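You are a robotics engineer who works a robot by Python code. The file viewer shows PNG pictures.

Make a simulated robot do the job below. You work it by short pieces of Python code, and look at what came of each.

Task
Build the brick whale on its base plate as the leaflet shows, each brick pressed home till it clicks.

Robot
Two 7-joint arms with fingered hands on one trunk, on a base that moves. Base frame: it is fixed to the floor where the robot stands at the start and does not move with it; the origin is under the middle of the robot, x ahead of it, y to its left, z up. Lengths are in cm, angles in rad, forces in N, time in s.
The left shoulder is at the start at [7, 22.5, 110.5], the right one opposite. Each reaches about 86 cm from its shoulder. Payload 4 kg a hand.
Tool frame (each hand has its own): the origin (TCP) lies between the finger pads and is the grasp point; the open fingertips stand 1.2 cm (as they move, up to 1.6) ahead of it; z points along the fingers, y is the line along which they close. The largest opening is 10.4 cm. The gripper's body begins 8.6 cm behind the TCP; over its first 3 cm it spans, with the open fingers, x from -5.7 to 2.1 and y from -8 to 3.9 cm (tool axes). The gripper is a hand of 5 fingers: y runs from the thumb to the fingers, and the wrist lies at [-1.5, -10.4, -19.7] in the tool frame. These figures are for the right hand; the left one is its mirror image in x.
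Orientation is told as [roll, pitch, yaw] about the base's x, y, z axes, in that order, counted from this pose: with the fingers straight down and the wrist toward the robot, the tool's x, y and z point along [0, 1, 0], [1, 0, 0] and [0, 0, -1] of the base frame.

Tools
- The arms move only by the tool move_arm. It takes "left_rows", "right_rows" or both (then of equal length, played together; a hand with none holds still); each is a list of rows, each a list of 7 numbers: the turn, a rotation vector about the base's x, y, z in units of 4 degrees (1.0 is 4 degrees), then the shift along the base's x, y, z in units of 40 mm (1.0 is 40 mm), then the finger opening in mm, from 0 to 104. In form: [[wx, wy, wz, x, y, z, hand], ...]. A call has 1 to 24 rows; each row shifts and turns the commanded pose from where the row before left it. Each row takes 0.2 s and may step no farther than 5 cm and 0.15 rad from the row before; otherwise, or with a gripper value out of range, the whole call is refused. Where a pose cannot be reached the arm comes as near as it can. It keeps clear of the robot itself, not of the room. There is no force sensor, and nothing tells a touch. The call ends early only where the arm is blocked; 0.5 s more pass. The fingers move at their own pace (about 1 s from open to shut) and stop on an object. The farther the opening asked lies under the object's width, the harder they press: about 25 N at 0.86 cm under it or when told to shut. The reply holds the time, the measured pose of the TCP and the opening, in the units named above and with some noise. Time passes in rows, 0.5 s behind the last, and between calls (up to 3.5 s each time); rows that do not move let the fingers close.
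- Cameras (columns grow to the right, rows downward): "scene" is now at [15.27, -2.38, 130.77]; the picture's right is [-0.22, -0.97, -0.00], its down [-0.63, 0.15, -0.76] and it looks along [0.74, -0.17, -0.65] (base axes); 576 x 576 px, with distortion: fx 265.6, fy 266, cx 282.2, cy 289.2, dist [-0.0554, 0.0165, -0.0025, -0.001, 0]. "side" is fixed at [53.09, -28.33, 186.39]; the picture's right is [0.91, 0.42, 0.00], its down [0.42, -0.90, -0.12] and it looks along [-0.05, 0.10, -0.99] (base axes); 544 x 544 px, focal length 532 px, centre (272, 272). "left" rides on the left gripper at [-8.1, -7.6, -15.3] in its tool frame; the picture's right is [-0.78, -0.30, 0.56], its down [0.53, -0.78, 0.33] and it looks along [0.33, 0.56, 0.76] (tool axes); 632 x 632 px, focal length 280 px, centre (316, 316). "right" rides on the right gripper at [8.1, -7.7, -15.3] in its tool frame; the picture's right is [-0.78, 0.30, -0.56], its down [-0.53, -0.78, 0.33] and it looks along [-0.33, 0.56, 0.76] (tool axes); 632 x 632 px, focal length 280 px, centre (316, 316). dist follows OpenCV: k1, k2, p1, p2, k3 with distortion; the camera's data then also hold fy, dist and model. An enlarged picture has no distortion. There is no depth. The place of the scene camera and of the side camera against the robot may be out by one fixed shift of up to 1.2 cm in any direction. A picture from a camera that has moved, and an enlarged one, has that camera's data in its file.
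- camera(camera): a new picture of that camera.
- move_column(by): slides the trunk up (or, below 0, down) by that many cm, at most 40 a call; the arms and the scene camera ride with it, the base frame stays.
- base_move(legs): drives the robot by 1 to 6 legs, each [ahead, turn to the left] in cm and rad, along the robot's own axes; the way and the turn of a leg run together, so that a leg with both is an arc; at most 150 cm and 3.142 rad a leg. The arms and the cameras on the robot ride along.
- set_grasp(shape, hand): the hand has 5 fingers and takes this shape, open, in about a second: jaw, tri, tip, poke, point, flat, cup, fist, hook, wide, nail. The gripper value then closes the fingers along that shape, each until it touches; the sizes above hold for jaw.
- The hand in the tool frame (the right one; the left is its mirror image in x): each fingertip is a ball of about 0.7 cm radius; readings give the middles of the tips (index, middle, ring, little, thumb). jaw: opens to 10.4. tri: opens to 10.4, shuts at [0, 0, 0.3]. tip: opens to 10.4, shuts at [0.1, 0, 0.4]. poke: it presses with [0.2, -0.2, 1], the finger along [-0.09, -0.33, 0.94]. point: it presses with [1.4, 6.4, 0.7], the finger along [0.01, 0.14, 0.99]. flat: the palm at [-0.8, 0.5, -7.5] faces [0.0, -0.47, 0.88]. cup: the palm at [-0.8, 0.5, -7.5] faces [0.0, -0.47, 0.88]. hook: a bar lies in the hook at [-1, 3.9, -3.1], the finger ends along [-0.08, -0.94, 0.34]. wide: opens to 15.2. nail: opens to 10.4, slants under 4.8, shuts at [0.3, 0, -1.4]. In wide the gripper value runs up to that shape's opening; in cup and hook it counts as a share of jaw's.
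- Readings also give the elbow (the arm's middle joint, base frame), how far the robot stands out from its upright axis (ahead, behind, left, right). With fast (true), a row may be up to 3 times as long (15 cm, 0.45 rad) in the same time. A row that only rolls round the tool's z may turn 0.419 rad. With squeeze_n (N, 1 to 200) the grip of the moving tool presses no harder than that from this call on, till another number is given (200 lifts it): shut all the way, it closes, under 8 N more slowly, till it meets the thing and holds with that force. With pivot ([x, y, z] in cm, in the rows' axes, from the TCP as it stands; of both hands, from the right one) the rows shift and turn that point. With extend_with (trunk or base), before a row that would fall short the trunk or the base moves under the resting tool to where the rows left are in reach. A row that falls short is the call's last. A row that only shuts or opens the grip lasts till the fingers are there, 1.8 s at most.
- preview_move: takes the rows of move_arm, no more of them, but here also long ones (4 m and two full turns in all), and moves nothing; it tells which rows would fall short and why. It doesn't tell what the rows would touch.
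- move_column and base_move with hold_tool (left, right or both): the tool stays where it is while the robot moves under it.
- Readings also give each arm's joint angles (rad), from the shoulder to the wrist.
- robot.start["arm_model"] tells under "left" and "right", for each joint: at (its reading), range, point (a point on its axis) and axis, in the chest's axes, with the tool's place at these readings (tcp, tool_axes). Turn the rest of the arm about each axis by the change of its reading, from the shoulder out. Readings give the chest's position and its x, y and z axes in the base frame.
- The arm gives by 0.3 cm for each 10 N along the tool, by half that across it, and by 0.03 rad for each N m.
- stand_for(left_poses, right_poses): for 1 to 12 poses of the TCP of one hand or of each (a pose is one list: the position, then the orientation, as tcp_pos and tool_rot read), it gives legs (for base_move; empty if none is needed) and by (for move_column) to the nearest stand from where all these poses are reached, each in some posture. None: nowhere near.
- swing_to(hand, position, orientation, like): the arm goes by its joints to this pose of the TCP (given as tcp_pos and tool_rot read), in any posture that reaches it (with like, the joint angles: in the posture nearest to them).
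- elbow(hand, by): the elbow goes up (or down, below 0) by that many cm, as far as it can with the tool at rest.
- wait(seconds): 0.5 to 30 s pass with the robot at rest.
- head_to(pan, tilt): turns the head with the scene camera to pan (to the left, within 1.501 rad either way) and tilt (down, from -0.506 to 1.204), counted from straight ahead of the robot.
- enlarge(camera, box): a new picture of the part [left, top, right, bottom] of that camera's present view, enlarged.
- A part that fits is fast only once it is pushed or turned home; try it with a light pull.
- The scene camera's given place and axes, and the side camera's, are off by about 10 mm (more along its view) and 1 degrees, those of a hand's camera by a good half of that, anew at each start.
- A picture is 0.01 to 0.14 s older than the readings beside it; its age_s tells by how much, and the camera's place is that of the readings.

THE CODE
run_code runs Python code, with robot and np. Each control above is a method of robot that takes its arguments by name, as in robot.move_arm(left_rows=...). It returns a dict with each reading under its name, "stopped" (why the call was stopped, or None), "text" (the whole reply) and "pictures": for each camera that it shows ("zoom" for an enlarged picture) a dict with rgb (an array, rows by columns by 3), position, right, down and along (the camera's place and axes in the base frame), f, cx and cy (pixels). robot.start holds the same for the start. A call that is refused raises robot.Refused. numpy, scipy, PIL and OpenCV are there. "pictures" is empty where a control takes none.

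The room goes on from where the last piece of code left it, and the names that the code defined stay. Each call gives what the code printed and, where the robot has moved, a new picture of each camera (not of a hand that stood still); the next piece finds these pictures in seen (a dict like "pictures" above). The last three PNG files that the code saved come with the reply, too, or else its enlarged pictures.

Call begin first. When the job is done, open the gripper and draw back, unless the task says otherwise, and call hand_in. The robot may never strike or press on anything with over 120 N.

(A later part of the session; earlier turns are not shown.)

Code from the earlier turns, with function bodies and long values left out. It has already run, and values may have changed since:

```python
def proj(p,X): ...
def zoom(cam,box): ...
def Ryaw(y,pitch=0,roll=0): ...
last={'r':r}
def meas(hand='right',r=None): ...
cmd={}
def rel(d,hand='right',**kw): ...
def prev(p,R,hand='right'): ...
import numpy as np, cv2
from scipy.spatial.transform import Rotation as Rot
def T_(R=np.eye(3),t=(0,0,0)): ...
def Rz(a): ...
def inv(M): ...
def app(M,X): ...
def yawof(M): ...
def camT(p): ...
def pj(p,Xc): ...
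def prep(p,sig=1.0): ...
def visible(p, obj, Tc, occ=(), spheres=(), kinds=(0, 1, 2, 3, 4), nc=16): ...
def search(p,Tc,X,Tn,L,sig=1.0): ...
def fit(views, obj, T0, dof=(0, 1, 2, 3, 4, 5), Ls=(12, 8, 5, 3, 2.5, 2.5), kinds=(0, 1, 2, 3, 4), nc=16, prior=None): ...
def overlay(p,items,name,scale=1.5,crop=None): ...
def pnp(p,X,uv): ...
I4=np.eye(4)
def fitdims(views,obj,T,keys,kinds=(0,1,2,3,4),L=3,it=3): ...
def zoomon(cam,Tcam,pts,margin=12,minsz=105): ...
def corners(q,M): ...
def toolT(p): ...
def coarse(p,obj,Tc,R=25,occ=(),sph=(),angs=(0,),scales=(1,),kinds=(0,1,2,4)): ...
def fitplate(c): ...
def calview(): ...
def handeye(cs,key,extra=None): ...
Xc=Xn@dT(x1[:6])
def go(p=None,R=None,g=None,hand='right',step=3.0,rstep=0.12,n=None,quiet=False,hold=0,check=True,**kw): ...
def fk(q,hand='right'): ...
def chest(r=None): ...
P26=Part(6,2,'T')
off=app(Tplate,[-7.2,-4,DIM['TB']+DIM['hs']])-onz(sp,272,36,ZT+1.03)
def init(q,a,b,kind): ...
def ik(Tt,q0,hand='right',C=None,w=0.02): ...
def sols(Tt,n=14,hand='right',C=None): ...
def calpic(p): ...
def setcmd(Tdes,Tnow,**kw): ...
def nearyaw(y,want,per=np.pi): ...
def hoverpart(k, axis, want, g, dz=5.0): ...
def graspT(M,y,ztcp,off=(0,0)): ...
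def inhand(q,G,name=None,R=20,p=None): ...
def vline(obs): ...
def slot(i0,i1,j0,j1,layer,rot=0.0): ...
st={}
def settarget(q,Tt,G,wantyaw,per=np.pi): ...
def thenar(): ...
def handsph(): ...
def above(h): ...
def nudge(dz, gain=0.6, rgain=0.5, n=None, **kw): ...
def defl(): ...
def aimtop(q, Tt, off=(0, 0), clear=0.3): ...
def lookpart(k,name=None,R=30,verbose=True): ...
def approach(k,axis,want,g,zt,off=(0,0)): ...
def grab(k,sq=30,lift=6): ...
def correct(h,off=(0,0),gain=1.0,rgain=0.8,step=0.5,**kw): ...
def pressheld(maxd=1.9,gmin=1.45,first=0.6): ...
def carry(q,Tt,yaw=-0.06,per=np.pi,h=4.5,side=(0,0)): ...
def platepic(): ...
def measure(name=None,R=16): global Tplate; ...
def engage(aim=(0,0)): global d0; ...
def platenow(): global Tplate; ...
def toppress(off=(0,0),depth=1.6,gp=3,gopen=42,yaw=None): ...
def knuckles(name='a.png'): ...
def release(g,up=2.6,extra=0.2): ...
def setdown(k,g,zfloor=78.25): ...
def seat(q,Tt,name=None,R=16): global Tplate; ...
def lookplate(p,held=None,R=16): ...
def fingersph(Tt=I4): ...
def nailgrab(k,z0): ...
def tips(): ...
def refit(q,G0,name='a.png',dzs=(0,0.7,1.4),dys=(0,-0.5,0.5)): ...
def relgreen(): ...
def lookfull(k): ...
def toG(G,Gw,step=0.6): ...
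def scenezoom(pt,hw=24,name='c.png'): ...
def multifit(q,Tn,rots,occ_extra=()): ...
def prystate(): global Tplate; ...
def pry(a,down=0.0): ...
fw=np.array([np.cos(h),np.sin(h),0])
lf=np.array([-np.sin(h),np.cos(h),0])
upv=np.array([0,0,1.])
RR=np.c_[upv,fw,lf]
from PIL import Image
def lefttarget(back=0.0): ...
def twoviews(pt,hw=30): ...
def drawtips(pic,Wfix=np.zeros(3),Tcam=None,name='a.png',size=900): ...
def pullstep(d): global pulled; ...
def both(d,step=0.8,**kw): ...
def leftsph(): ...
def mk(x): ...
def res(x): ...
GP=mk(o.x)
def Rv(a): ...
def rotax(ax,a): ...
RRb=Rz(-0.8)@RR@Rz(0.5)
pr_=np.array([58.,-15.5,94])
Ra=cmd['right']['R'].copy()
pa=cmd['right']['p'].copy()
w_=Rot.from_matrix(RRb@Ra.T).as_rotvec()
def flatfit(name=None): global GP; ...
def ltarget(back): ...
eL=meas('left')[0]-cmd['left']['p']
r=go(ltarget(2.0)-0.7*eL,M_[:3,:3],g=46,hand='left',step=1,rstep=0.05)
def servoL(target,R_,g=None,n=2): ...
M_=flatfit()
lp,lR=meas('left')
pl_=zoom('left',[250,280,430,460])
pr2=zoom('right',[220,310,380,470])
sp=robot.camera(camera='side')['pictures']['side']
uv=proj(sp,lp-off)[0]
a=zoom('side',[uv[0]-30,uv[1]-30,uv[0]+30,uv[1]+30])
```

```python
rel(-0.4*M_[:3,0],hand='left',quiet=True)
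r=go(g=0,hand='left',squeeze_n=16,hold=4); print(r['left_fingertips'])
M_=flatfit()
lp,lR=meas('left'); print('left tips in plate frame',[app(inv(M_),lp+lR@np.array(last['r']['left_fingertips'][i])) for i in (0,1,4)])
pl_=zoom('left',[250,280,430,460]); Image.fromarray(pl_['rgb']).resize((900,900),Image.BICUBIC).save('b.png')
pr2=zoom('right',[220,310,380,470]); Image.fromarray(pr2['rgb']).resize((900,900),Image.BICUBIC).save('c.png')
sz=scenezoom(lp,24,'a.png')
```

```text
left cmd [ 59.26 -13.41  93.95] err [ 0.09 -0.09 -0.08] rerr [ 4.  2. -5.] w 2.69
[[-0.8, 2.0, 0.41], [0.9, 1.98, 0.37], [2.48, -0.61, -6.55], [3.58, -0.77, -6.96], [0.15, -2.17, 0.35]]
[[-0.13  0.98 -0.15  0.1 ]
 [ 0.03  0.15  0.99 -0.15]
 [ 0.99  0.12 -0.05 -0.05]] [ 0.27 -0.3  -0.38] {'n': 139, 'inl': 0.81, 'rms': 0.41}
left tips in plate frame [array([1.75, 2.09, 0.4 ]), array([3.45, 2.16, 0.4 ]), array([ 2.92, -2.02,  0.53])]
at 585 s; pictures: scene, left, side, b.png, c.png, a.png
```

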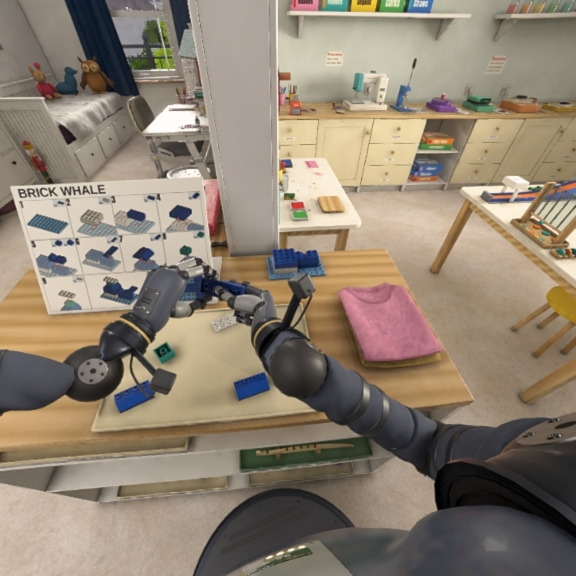

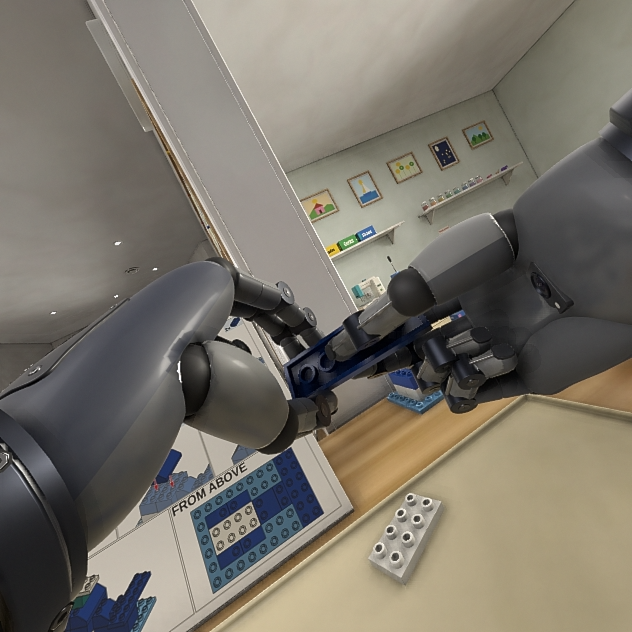

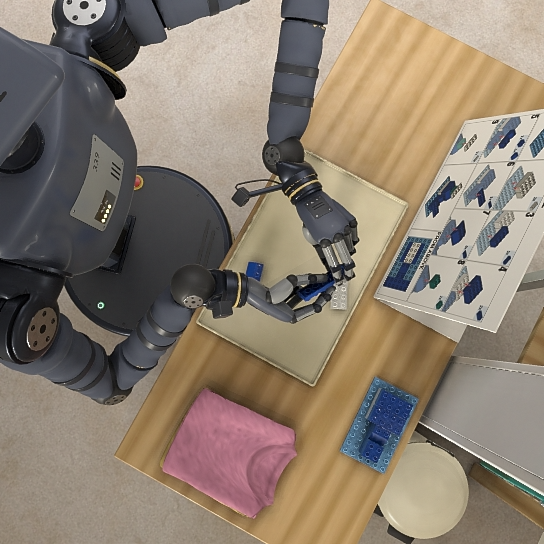

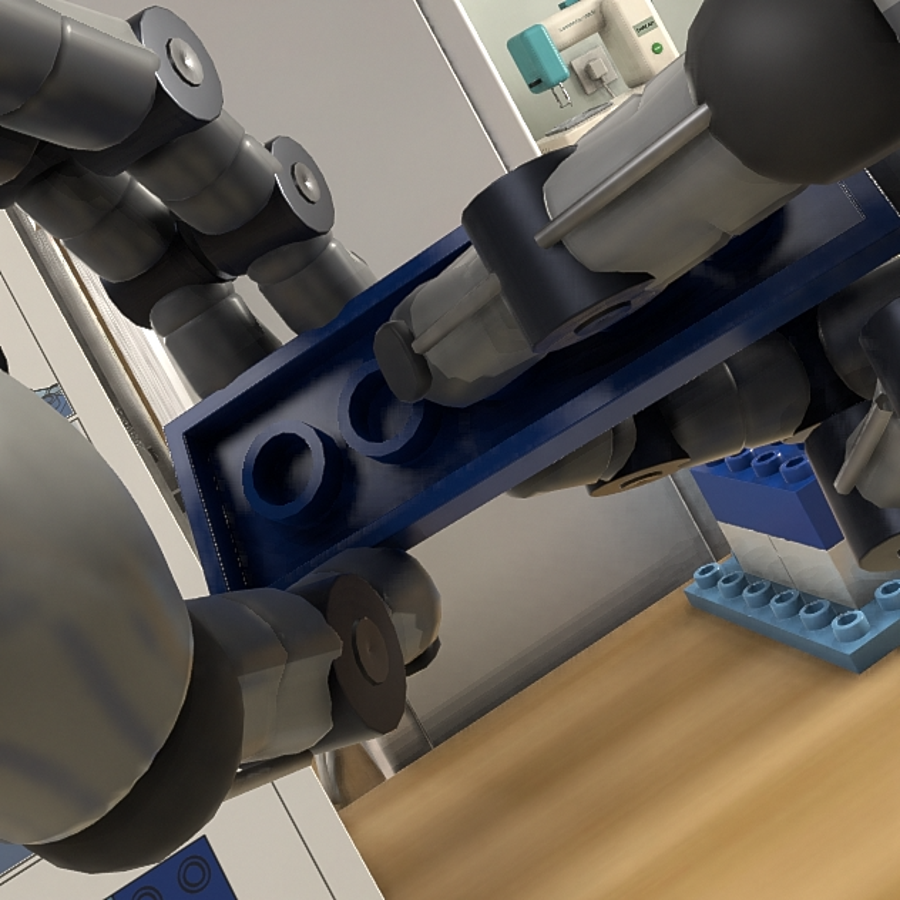

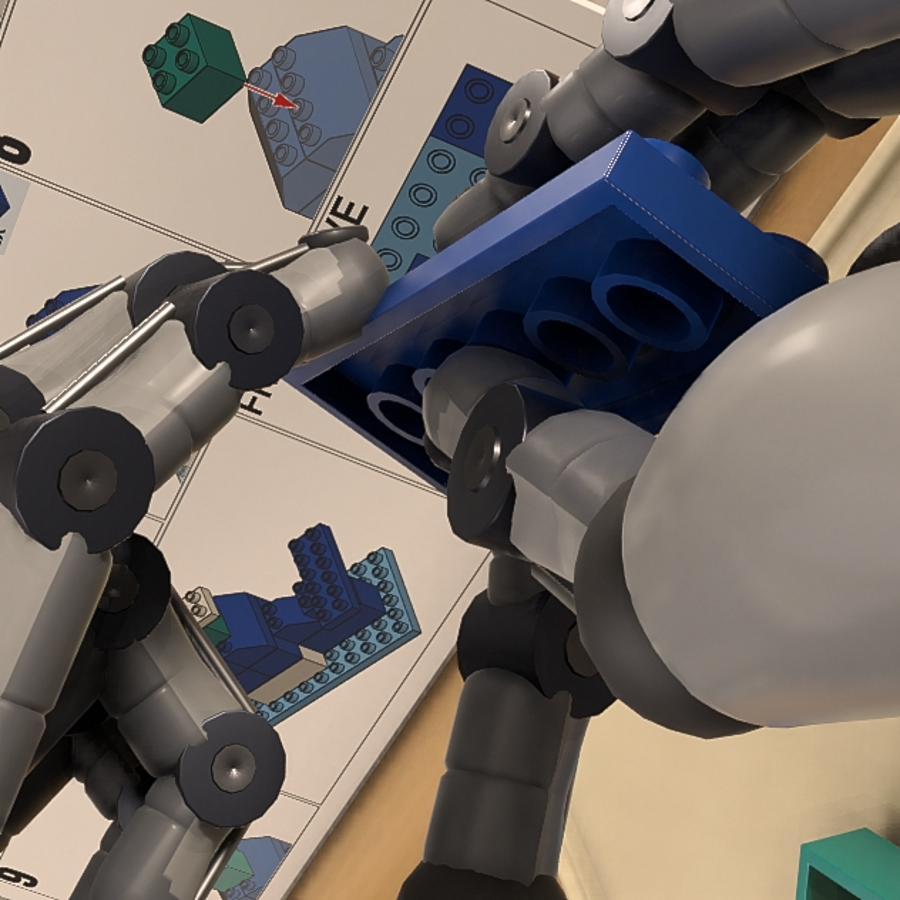

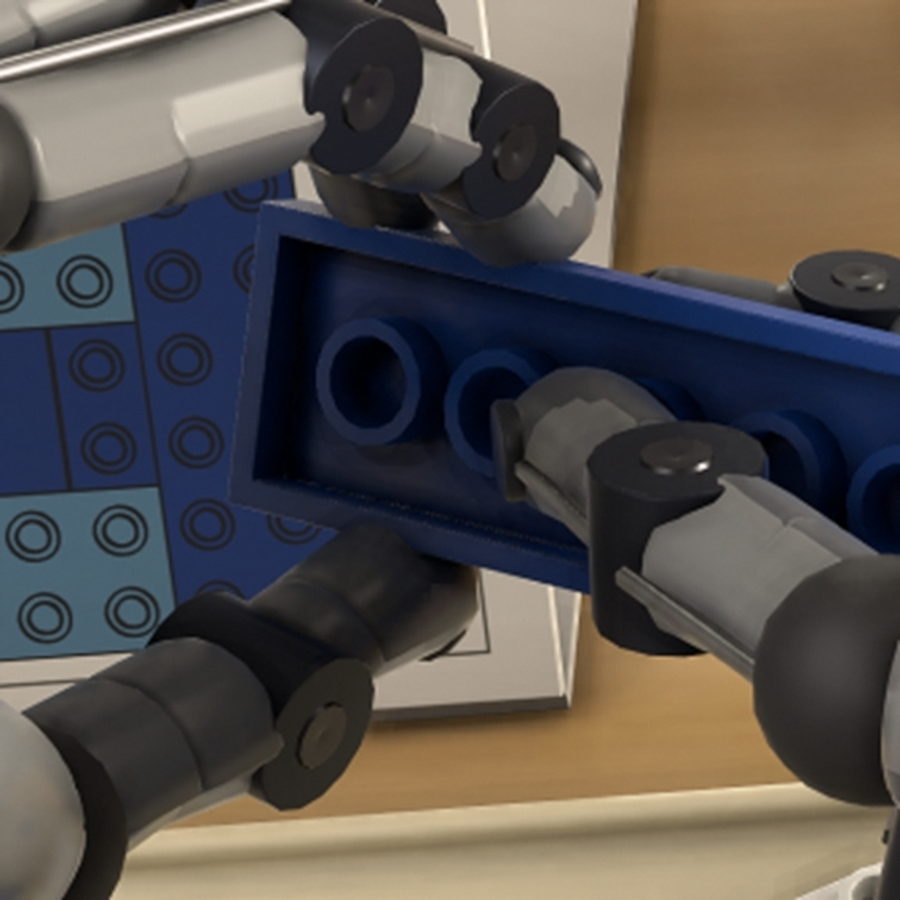

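```python
for g in (8,16,26,45):
    go(g=g,n=2,quiet=True)
tips(); print(last['r']['left_width'],last['r']['left_fingertips'])
pl_=zoom('left',[250,280,430,460]); Image.fromarray(pl_['rgb']).resize((900,900),Image.BICUBIC).save('b.png')
rel(-8*M_[:3,0],step=1.2); print(last['r']['right_elbow'],last['r']['right_joint angles'])
pl_=zoom('left',[250,280,430,460]); Image.fromarray(pl_['rgb']).resize((900,900),Image.BICUBIC).save('c.png')
```

```text
w 4.45 [[0.81, 2.95, 0.4], [-0.96, 2.96, 0.41], [-0.03, -2.97, 0.32]]
2.68 [[-0.8, 2.0, 0.41], [0.9, 1.98, 0.37], [2.55, -0.4, -6.52], [3.64, -0.61, -7.15], [0.02, -2.14, 0.16]]
Traceback (most recent call last):
  File "code117", line 5, in <module>
    rel(-8*M_[:3,0],step=1.2); print(last['r']['right_elbow'],last['r']['right_joint angles'])
    ~~~^^^^^^^^^^^^^^^^^^^^^^
  File "code15", line 30, in rel
    def rel(d,hand='right',**kw): return go(cmd[hand]['p']+np.array(d,float),hand=hand,**kw)
                                         ~~^^^^^^^^^^^^^^^^^^^^^^^^^^^^^^^^^^^^^^^^^^^^^^^^^
  File "code21", line 12, in go
    raise RuntimeError(t)
RuntimeError: right hand would fall short: row 4, 5, 6, 7 (row 4: joint 4 at its end (1 is at the shoulder); short by 0.3 cm and 0.0 rad; the last pose is in reach with the trunk moved by 5.0 cm; with extend_with the robot looks for a place from which the rows are in reach)
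right fingertips at the last pose, as now bent (base frame): [[56.2, -23.7, 94.5], [55.5, -23.2, 93.1], [48.9, -25.8, 93.4], [48.0, -26.0, 92.5], [51.6, -20.5, 96.7]]
at 588 s; pictures: scene, right, side, b.png
```

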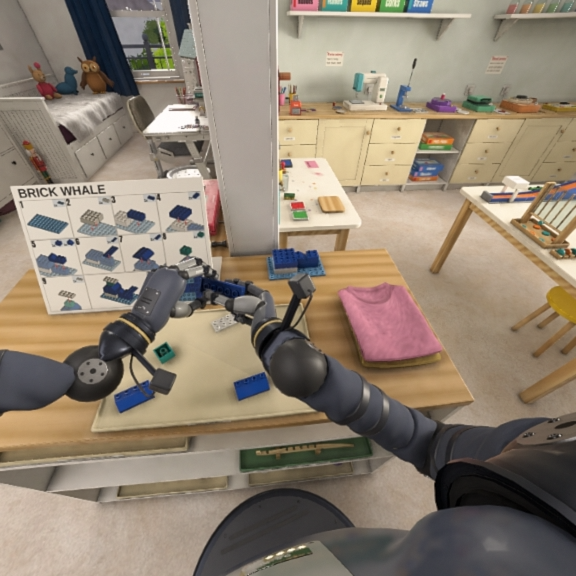

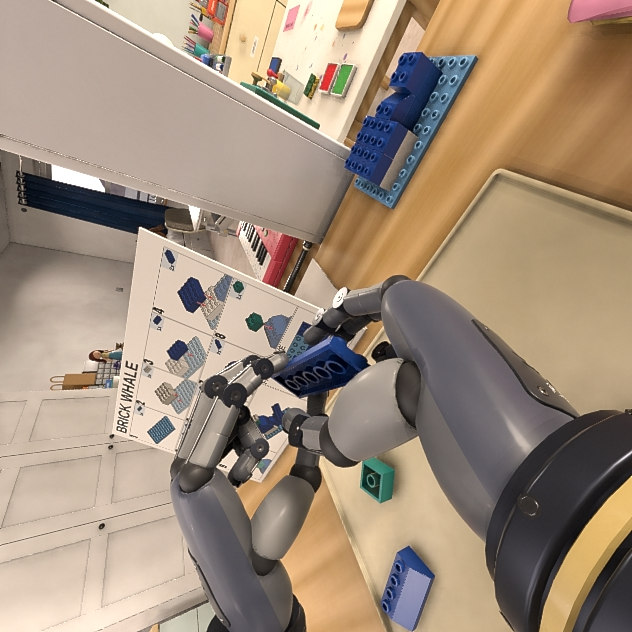

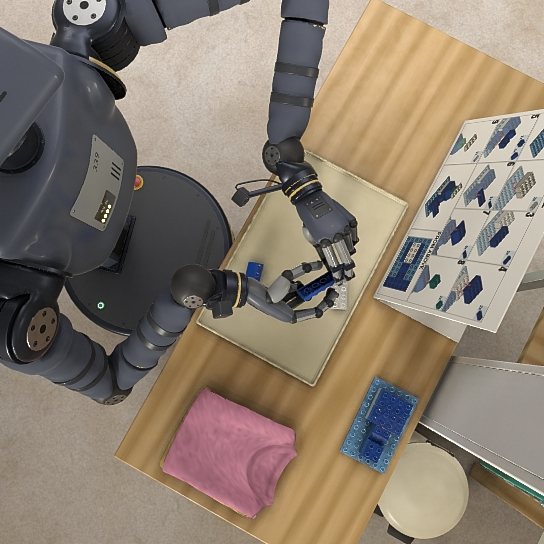

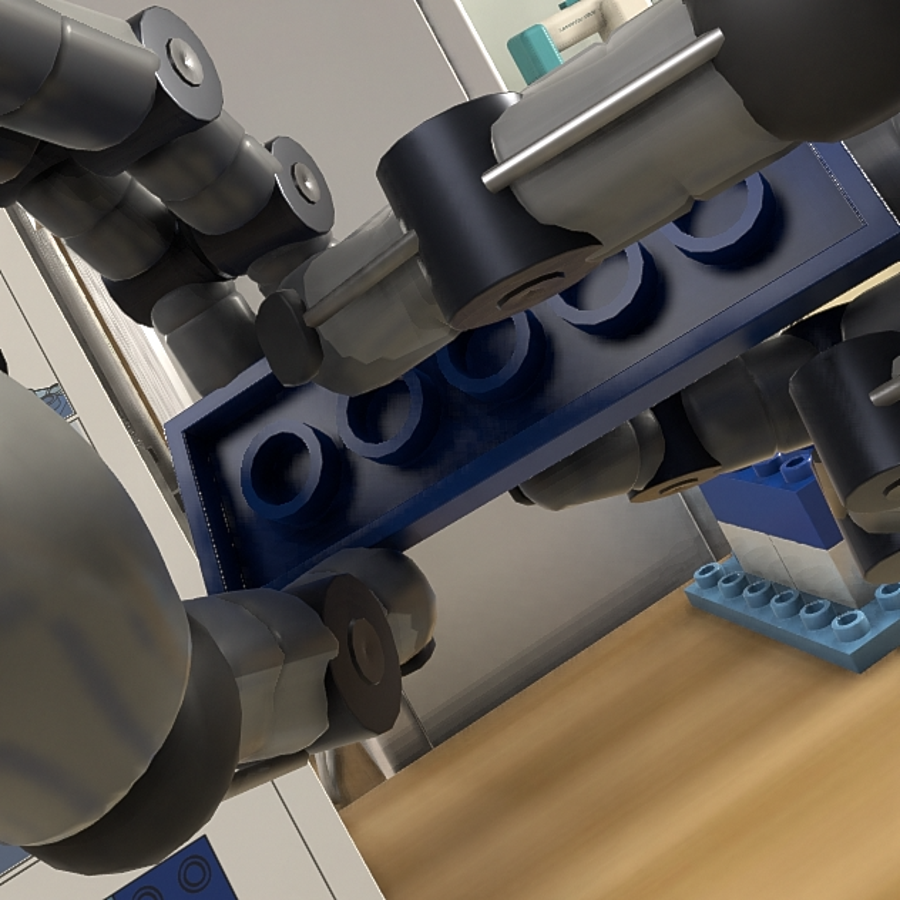

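```python
Xp=M_[:3,0].copy()
rel(-2.8*Xp,step=1.0); rel(4.5*Xp,hand='left',step=1.0)
GLP=inv(T_(*meas('left')[::-1]))@T_(t=4.5*Xp)@M_; print(GLP)
for a,tl in ((1.0,0.2),(0.8,0.2),(1.0,0.0)):
    zL=-lf*np.cos(tl)-upv*np.sin(tl); u2=np.cross(zL,fw); yL=fw*np.cos(a)+u2*np.sin(a); RLc=np.c_[np.cross(yL,zL),yL,zL]; plc=np.array([56.,-10,95])
    Mp=T_(RLc,plc)@GLP; RRc=np.c_[np.cross(Mp[:3,0],-Mp[:3,2]),Mp[:3,0],-Mp[:3,2]]; prc=app(Mp,[0,0,0.66])
    print(a,tl,'left wrist',plc+RLc@[1.5,-10.4,-19.7],'right wrist',prc+RRc@[-1.5,-10.4,-19.7])
    print('right',ik(T_(RRc,prc),np.array(last['r']['right_joint angles']),'right',w=0.003))
    print('left',ik(T_(RLc,plc),np.array(last['r']['left_joint angles']),'left',w=0.003))
    prev(prc-9*RRc[:,2],RRc); prev(plc,RLc,'left')
```

```text
right cmd [ 56.48 -17.82  94.38] err [-0.06 -0.14  0.35] rerr [-4.  6. -4.] w 4.45
left cmd [61.69 -9.68 93.34] err [0.01 0.02 0.22] rerr [ 4.  3. -8.] w 2.68
[[ 1.    0.06  0.02 -2.67]
 [-0.05  1.   -0.04 -0.14]
 [-0.02  0.04  1.    0.25]
 [ 0.    0.    0.    1.  ]]
1.0 0.2 left wrist [47.72 10.   89.54] right wrist [ 48.57 -33.24  96.04]
right (array([ 0.29,  0.6 , -0.53,  2.17,  1.13, -0.63,  1.87]), np.float64(6.836984192421285e-05), array([ 32.28, -56.92,  84.16]), np.float64(0.34218831228854363))
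left (array([ 0.45,  0.65, -0.71,  1.8 , -0.34,  0.54,  1.85]), np.float64(0.00013946815241612658), array([20.04, 23.93, 86.73]), np.float64(0.7144995196733002))
every row is in reach
right fingertips at the last pose, as now bent (base frame): [[58.2, -19.1, 93.1], [57.0, -19.0, 91.8], [54.3, -25.5, 91.2], [53.7, -26.1, 90.2], [53.1, -20.8, 95.9]]
every row is in reach
left fingertips at the last pose, as now bent (base frame): [[56.8, -10.8, 97.0], [58.1, -10.3, 96.1], [56.9, -3.1, 94.7], [57.6, -2.2, 94.0], [55.1, -10.1, 93.3]]
0.8 0.2 left wrist [45.98  9.45 90.58] right wrist [ 49.91 -33.43  98.22]
right (array([ 0.37,  0.62, -0.54,  2.16,  1.21, -0.76,  2.04]), np.float64(0.0002593897513396278), array([ 34.39, -57.16,  85.46]), np.float64(0.35289434629496474))
left (array([ 0.42,  0.68, -0.7 ,  1.89, -0.46,  0.38,  2.12]), np.float64(0.0005753216873434598), array([19.02, 24.56, 86.93]), np.float64(0.6279792557842245))
every row is in reach
right fingertips at the last pose, as now bent (base frame): [[58.1, -19.1, 93.0], [56.8, -19.1, 92.0], [54.3, -25.7, 92.1], [53.5, -26.4, 91.3], [53.7, -20.9, 96.7]]
every row is in reach
left fingertips at the last pose, as now bent (base frame): [[57.2, -10.7, 96.9], [58.3, -10.2, 95.7], [56.5, -3.1, 94.3], [57.0, -2.2, 93.5], [54.8, -10.2, 93.5]]
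1.0 0.0 left wrist [48.    8.52 85.44] right wrist [ 48.45 -32.62 100.28]
right (array([ 0.32,  0.46, -0.41,  2.23,  0.98, -1.01,  1.89]), np.float64(7.286120523629544e-05), array([ 33.03, -52.96,  82.55]), np.float64(0.2866471176499501))
left (array([ 0.34,  0.51, -0.62,  1.71, -0.23,  0.68,  1.72]), np.float64(0.0002545405463964223), array([19.12, 19.88, 83.35]), np.float64(0.8073198135355508))
every row is in reach
right fingertips at the last pose, as now bent (base frame): [[58.2, -19.3, 95.0], [57.1, -19.5, 93.7], [54.4, -26.0, 94.2], [53.9, -26.8, 93.4], [53.0, -20.5, 97.8]]
every row is in reach
left fingertips at the last pose, as now bent (base frame): [[56.7, -10.4, 97.1], [58.1, -10.1, 96.1], [56.9, -3.3, 93.4], [57.7, -2.6, 92.5], [55.2, -10.5, 93.3]]
at 590 s; pictures: scene, right, left, side
```

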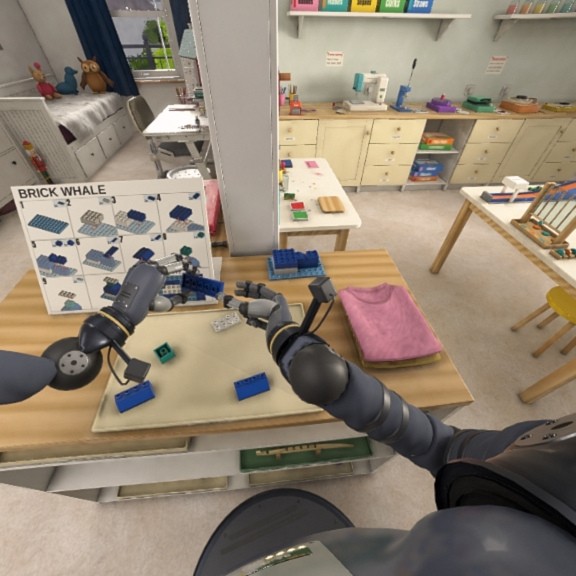

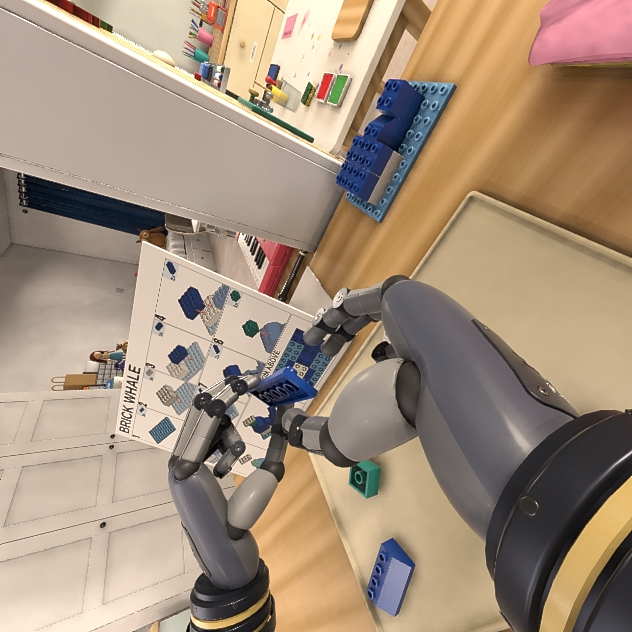

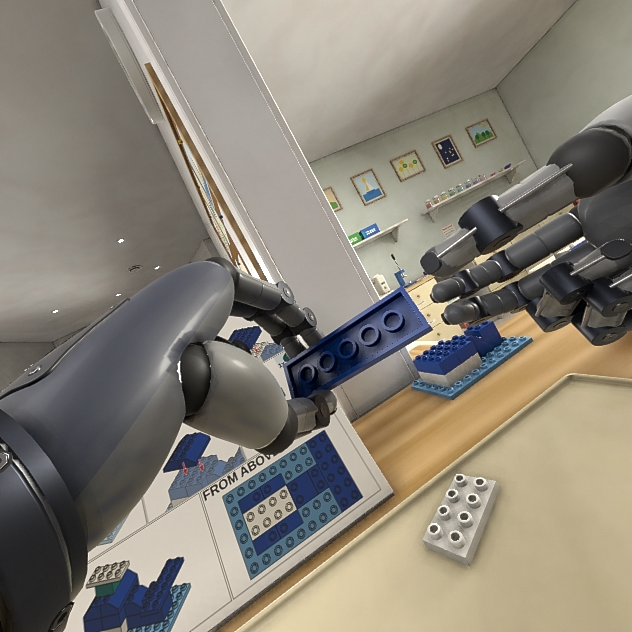

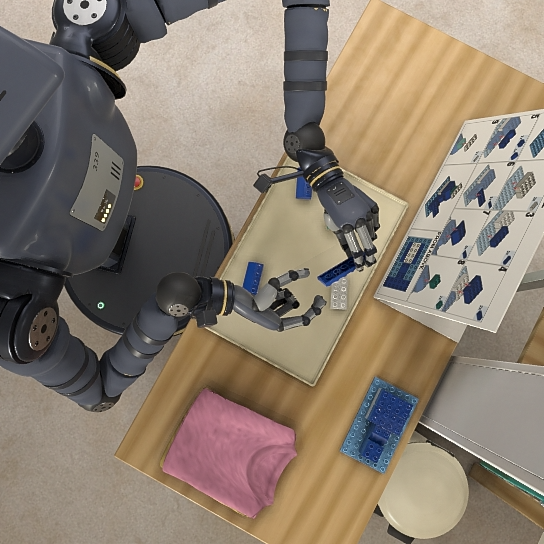

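```python
a,tl=0.9,0.2
zL=-lf*np.cos(tl)-upv*np.sin(tl); u2=np.cross(zL,fw); yL=fw*np.cos(a)+u2*np.sin(a); RLc=np.c_[np.cross(yL,zL),yL,zL]; plc=np.array([56.,-9,98])
Mp=T_(RLc,plc)@GLP; RRc=np.c_[np.cross(Mp[:3,0],-Mp[:3,2]),Mp[:3,0],-Mp[:3,2]]; prc=app(Mp,[0,0,0.66])
rel([1.5,-3,2.5],step=1.5,quiet=True)
r=go(prc-11*RRc[:,2],RRc,rstep=0.1); print(r['right_elbow'],r['right_joint angles'])
r=go(plc,RLc,hand='left',rstep=0.07,step=1.5); print(r['left_elbow'],r['left_joint angles'],r['left_width'])
go(prc-5*RRc[:,2],RRc,g=104,step=1.5)
def lookheld(q,M,name='a.png',R=35):
    mp,mR=meas(); p=zoomon('right',T_(mR,mp)@Xc,corners(q,M),margin=14); Tt=toolT(p); W=inv(Tt@Xc)
    sph=[(app(Tt,c),r) for c,r in handsph()]+leftsph()
    Tc=coarse(p,[(q,I4)],W@M,R=R,angs=(-0.05,0,0.05),scales=(0.98,1,1.02),sph=[(app(W,c),r) for c,r in sph])
    M2,info=fit([(p,W,[],sph)],[(q,I4)],inv(W)@Tc,Ls=(9,7,5,4,3,2.5,2.5)); G=inv(Tt)@M2
    print('in tool',G[:3,3],'up',np.round(1000*G[:2,2]),'yaw',round(yawof(G),3),info)
    if name: overlay(p,[([(q,I4)],W@M2,[],'red')],name,scale=1.2)
    assert info['inl']>0.6
    return M2,G
Mp,G=lookheld(P26,T_(*meas('left')[::-1])@GLP)
lp,lR=meas('left'); print('left tips in plate frame',[app(inv(Mp),lp+lR@np.array(last['r']['left_fingertips'][i])) for i in (0,1,4)]); tips()
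```

```text
right cmd [ 56.02 -21.08  96.64] err [-0.17 -0.22  0.1 ] rerr [-4. -3. -5.] w 4.45
[32.63, -68.09, 96.17] [0.407, 1.098, -0.658, 2.152, 1.878, -0.382, 1.511]
left cmd [56. -9. 98.] err [0.25 0.06 0.09] rerr [ 1.  0. -5.] w 2.67
[19.35, 22.83, 85.85] [0.403, 0.607, -0.55, 1.873, -0.703, 0.504, 2.302] 2.67
right cmd [ 54.96 -15.35  98.1 ] err [-0.41 -0.15  0.03] rerr [-3. -3. -7.] w 9.75
in tool [0.54 0.34 5.97] up [-5. -3.] yaw 1.534 {'n': 603, 'inl': 0.97, 'rms': 0.37}
left tips in plate frame [array([1.92, 1.94, 0.49]), array([3.62, 1.95, 0.48]), array([ 2.81, -2.19,  0.41])]
w 9.75 [[0.81, 5.74, 0.28], [-0.86, 5.84, 0.41], [0.0, -6.02, 0.07]]
at 599 s; pictures: scene, right, left, side, a.png
```

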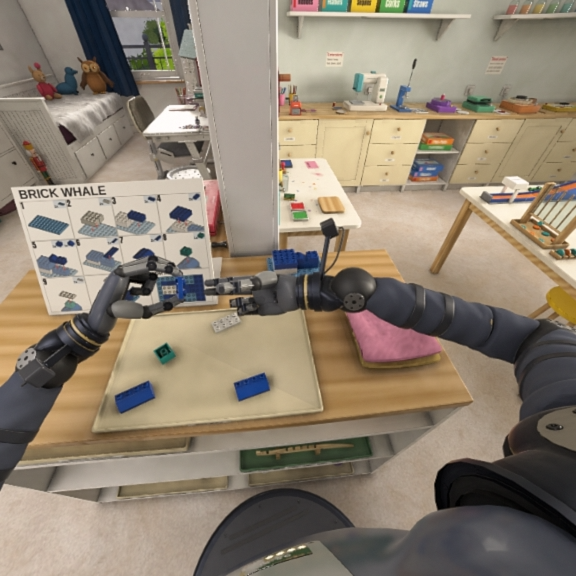

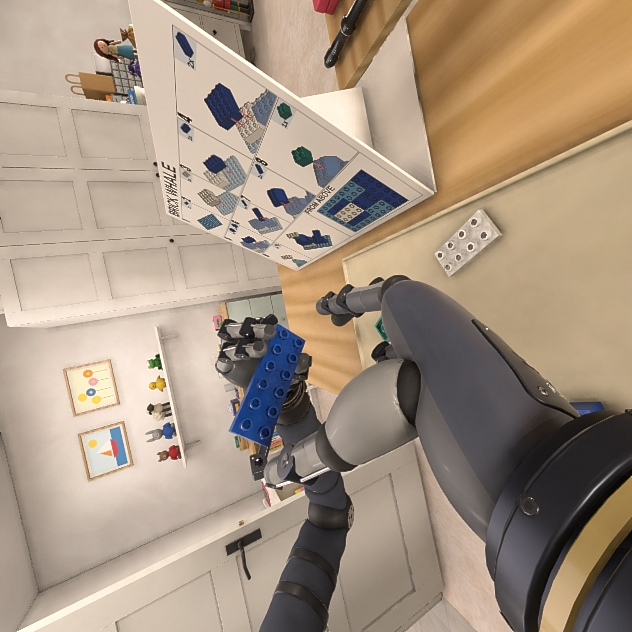

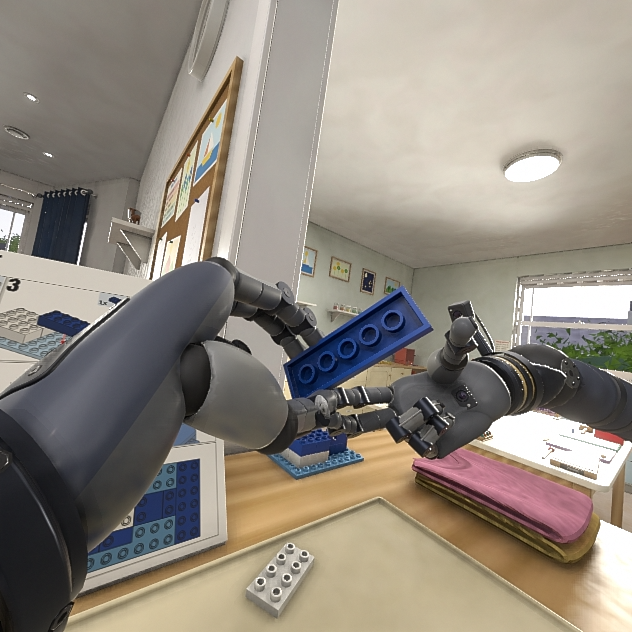

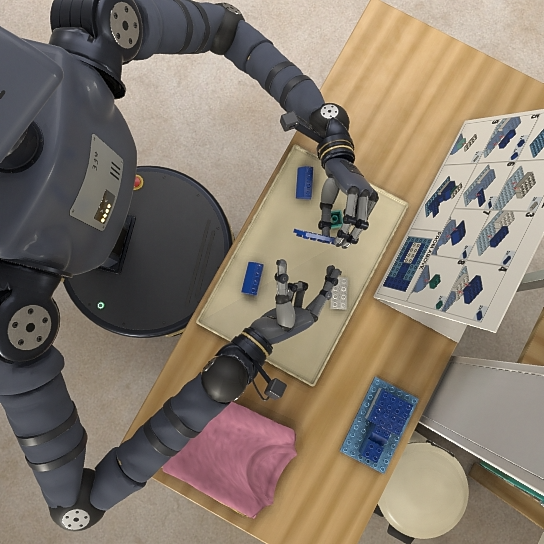

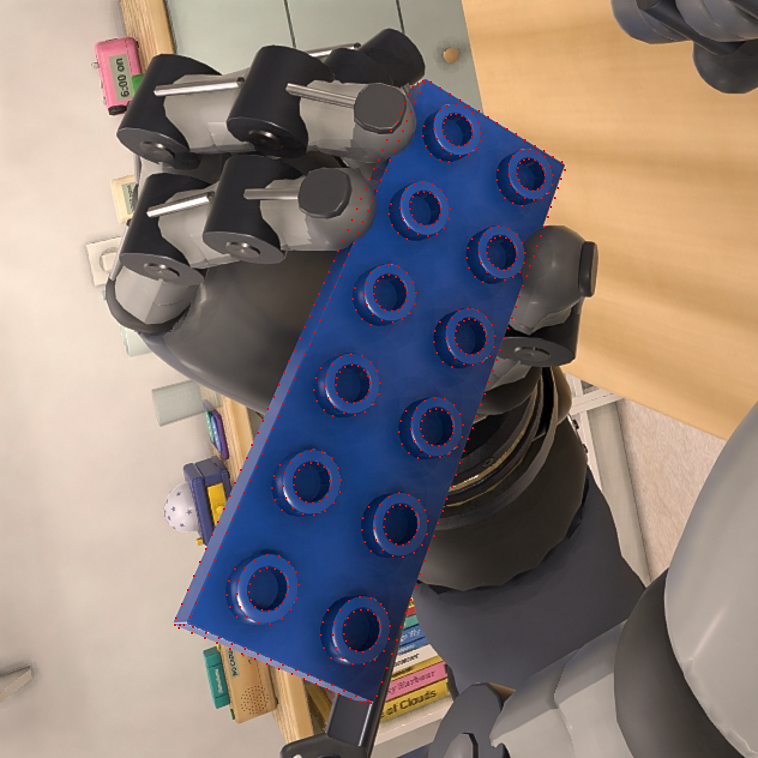

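```python
Rw=np.array([[0,1,0],[1,0,0],[0,0,-1.]])
def Gw(z,x=-0.45,y=-0.1): return T_(Rw,[x,y,z])
toG(G,Gw(3.0),step=1.0); Mp,G=lookheld(P26,Mp,None)
toG(G,Gw(1.8)); Mp,G=lookheld(P26,Mp,None)
if np.abs(G[:2,3]-[-0.45,-0.1]).max()>0.13: toG(G,Gw(1.8)); Mp,G=lookheld(P26,Mp,None)
tips()
toG(G,Gw(0.68),step=0.4); Mp,G=lookheld(P26,Mp); tips()
sp=robot.camera(camera='side')['pictures']['side']; uv=proj(sp,Mp[:3,3]-off)[0]; a=zoom('side',[uv[0]-45,uv[1]-45,uv[0]+45,uv[1]+45]); Image.fromarray(a['rgb']).resize((800,800),Image.BICUBIC).save('b.png')
```

```text
in tool [-0.52 -0.11  2.93] up [ 8. -4.] yaw 1.588 {'n': 603, 'inl': 0.92, 'rms': 0.38}
in tool [-0.43 -0.11  1.82] up [11.  1.] yaw 1.565 {'n': 610, 'inl': 0.89, 'rms': 0.37}
w 9.69 [[0.86, 5.92, 0.29], [-0.86, 5.84, 0.41], [0.0, -6.02, 0.07]]
in tool [-0.36 -0.26  0.68] up [-5.  2.] yaw 1.568 {'n': 595, 'inl': 0.84, 'rms': 0.39}
w 9.69 [[0.86, 5.92, 0.29], [-0.86, 5.84, 0.41], [0.0, -6.02, 0.07]]
at 607 s; pictures: scene, right, side, a.png, b.png
```

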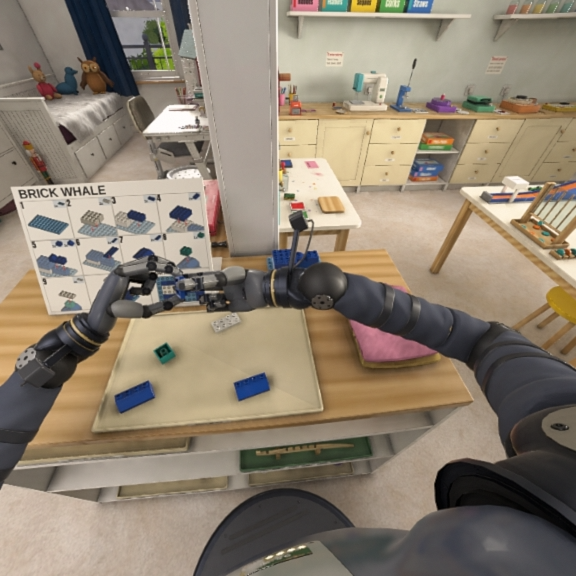

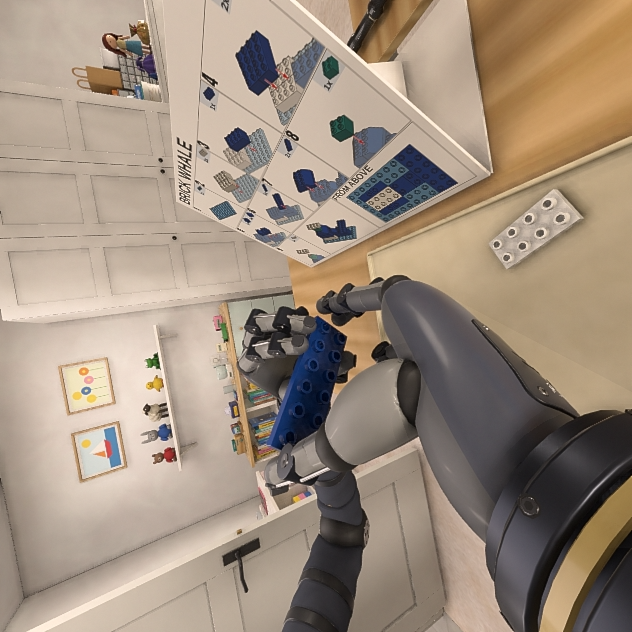

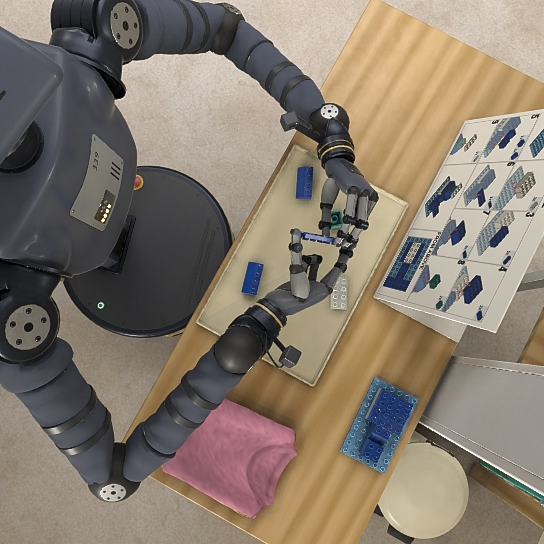

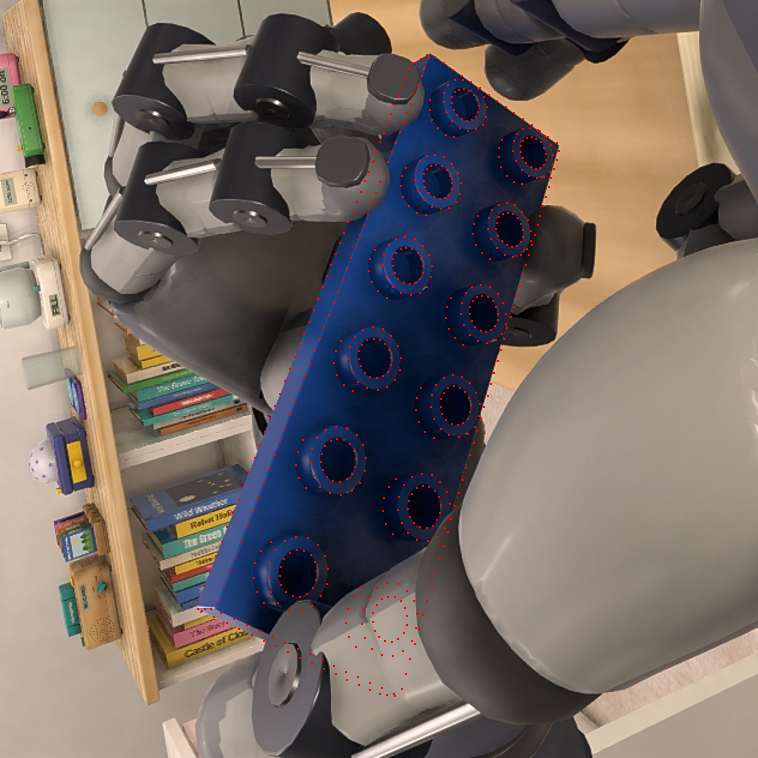

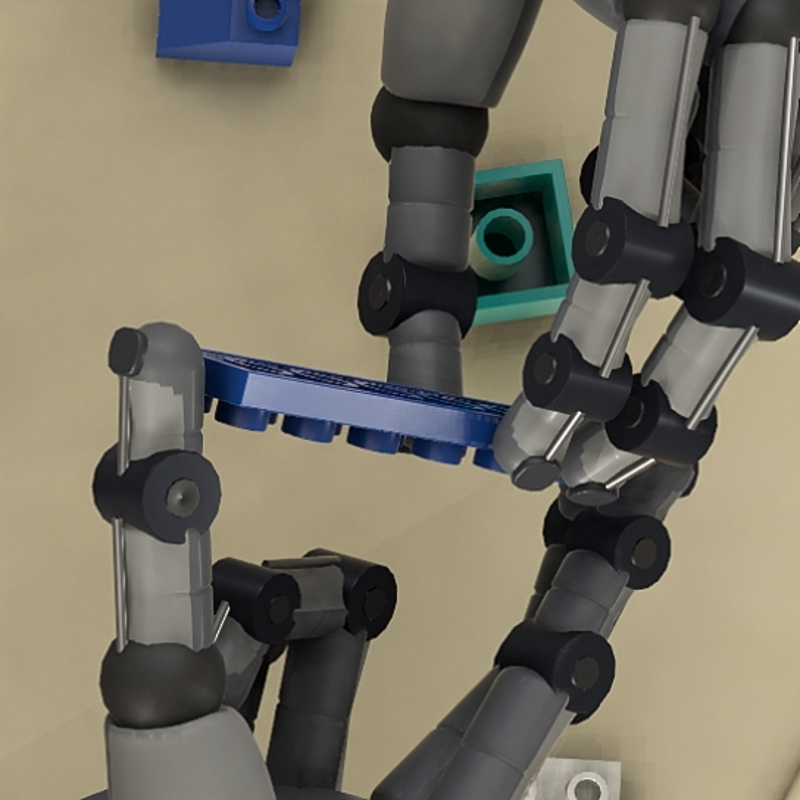

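```python
rel(cmd['right']['R']@np.array([0,-0.15,0]),quiet=True)
go(g=0,squeeze_n=20,hold=3,quiet=True); tips()
Mp,G=lookheld(P26,Mp)
assert 0.5<G[2,3]<0.85 and last['r']['right_width']>8.9
for g in (28,36,50): go(g=g,hand='left',n=2,quiet=True)
tips(); Mp,G=lookheld(P26,Mp,None)
rel(-4*cmd['left']['R'][:,2],hand='left',step=1.0,quiet=True)
st['G']=inhand(P26,G,'b.png'); st['q']=P26; tips()
```

```text
w 8.98 [[0.93, 5.19, 0.4], [-0.79, 5.28, 0.45], [-0.01, -5.16, 0.33]]
in tool [-0.46 -0.01  0.54] up [-18.  21.] yaw 1.547 {'n': 536, 'inl': 0.82, 'rms': 0.39}
w 8.96 [[0.93, 5.19, 0.4], [-0.94, 5.3, 0.42], [0.11, -5.19, 0.31]]
in tool [-0.42 -0.02  0.54] up [-15.  19.] yaw 1.562 {'n': 576, 'inl': 0.83, 'rms': 0.42}
in hand [-0.48  0.01  0.58] up axis (mrad) [-21.  15.] yaw 1.5508 {'n': 609, 'inl': 0.8, 'rms': 0.45}
w 8.96 [[0.93, 5.19, 0.4], [-0.94, 5.3, 0.42], [-0.03, -5.24, 0.34]]
at 615 s; pictures: scene, right, left, side, a.png, b.png
```

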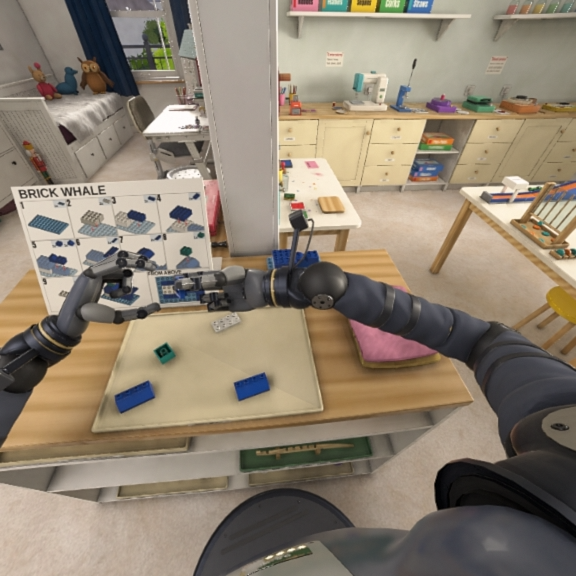

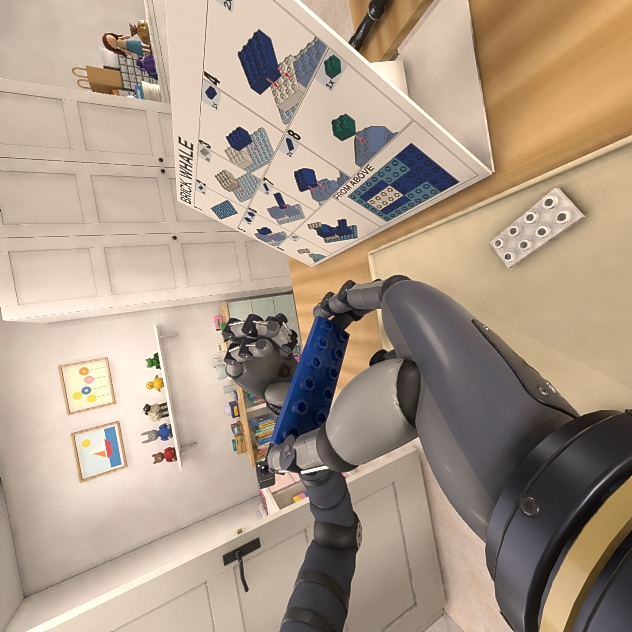

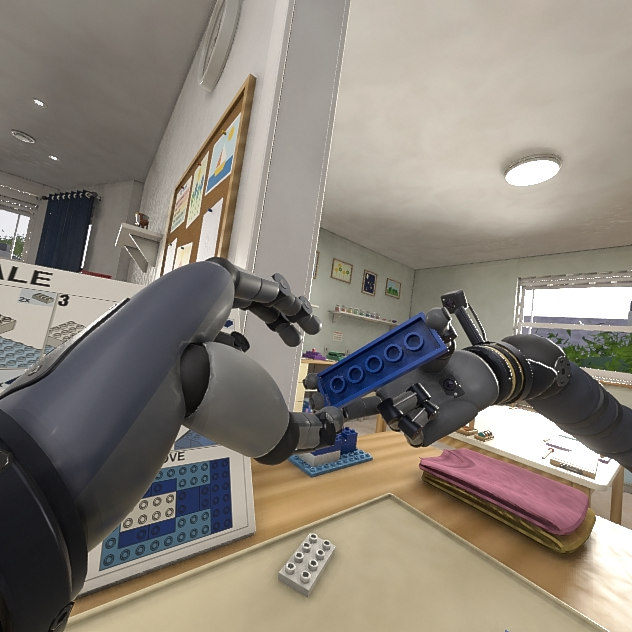

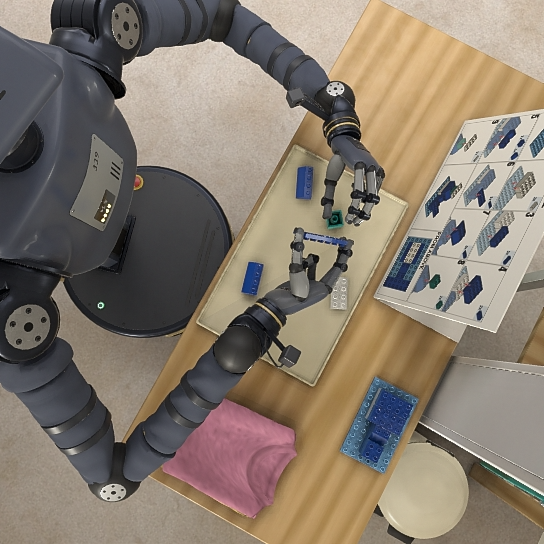

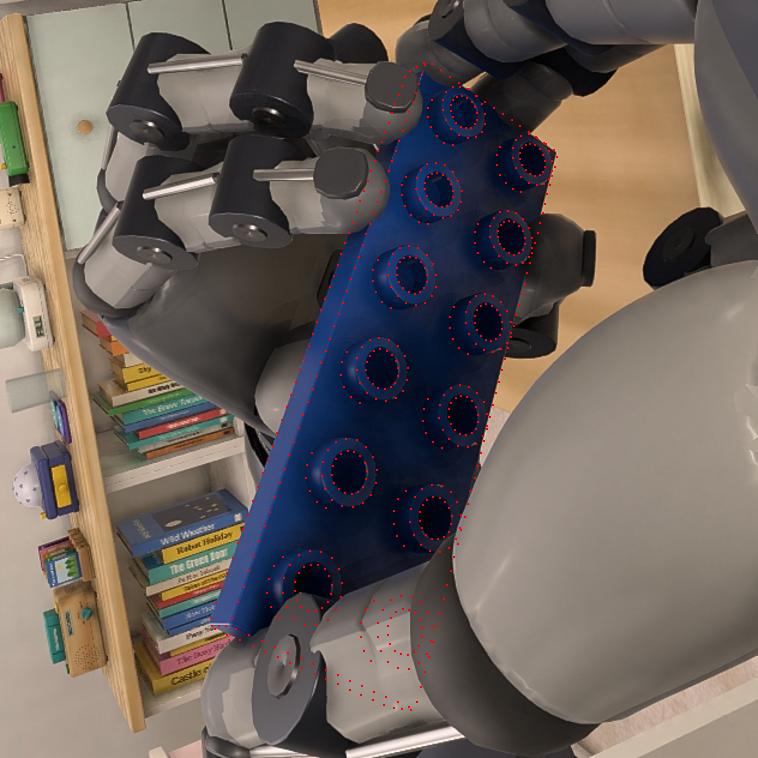

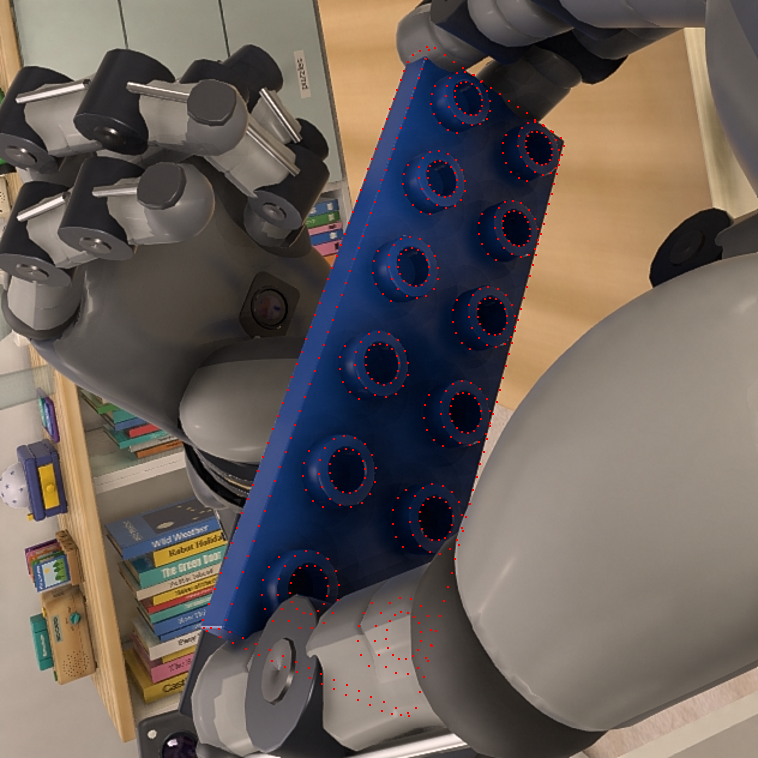

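```python
r=rel(-9*cmd['left']['R'][:,2]+[0,0,3],hand='left',step=2); print(r['left_elbow'])
Ra=cmd['right']['R'].copy(); pa=cmd['right']['p'].copy(); Rb=Ryaw(0.19); w_=Rot.from_matrix(Rb@Ra.T).as_rotvec(); print(w_)
for f in (0.33,0.66,1.0):
    r=go(pa*(1-f)+f*np.array([58,-22,95]),Rot.from_rotvec(f*w_).as_matrix()@Ra,rstep=0.1); print(r['right_elbow'],r['right_joint angles'])
st['G']=inhand(P26,st['G'],'b.png')
prev([80,-40,90],Ryaw(-0.04))
```

```text
left cmd [ 53.59   3.51 103.58] err [ 0.41 -0.13  0.3 ] rerr [ 4. -1. -6.] w 4.89
[15.5, 28.78, 90.48]
[-1.57 -0.94  0.5 ]
right cmd [ 55.91 -14.18  98.28] err [-0.28 -0.09 -0.09] rerr [-1. -5. -3.] w 9.03
[42.79, -61.73, 99.32] [0.99, 0.887, -0.932, 2.159, 1.276, -0.934, 1.874]
right cmd [ 56.94 -18.03  96.66] err [-0.03 -0.3  -0.  ] rerr [-5. -3. -2.] w 9.02
[46.05, -59.38, 104.59] [1.274, 0.826, -1.08, 2.142, 1.206, -1.351, 1.607]
right cmd [ 58. -22.  95.] err [-0.11 -0.18  0.11] rerr [ 1. -7.  2.] w 9.02
[48.86, -56.04, 107.95] [1.456, 0.709, -1.29, 2.199, 0.967, -1.691, 1.37]
in hand [-0.49  0.01  0.64] up axis (mrad) [-55.  19.] yaw 1.5481 {'n': 605, 'inl': 0.85, 'rms': 0.44}
every row is in reach
right fingertips at the last pose, as now bent (base frame): [[85.1, -39.6, 89.7], [85.2, -41.3, 89.7], [79.4, -42.6, 96.7], [79.1, -43.8, 97.1], [74.7, -40.0, 89.8]]
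at 623 s; pictures: scene, right, left, side, b.png
```

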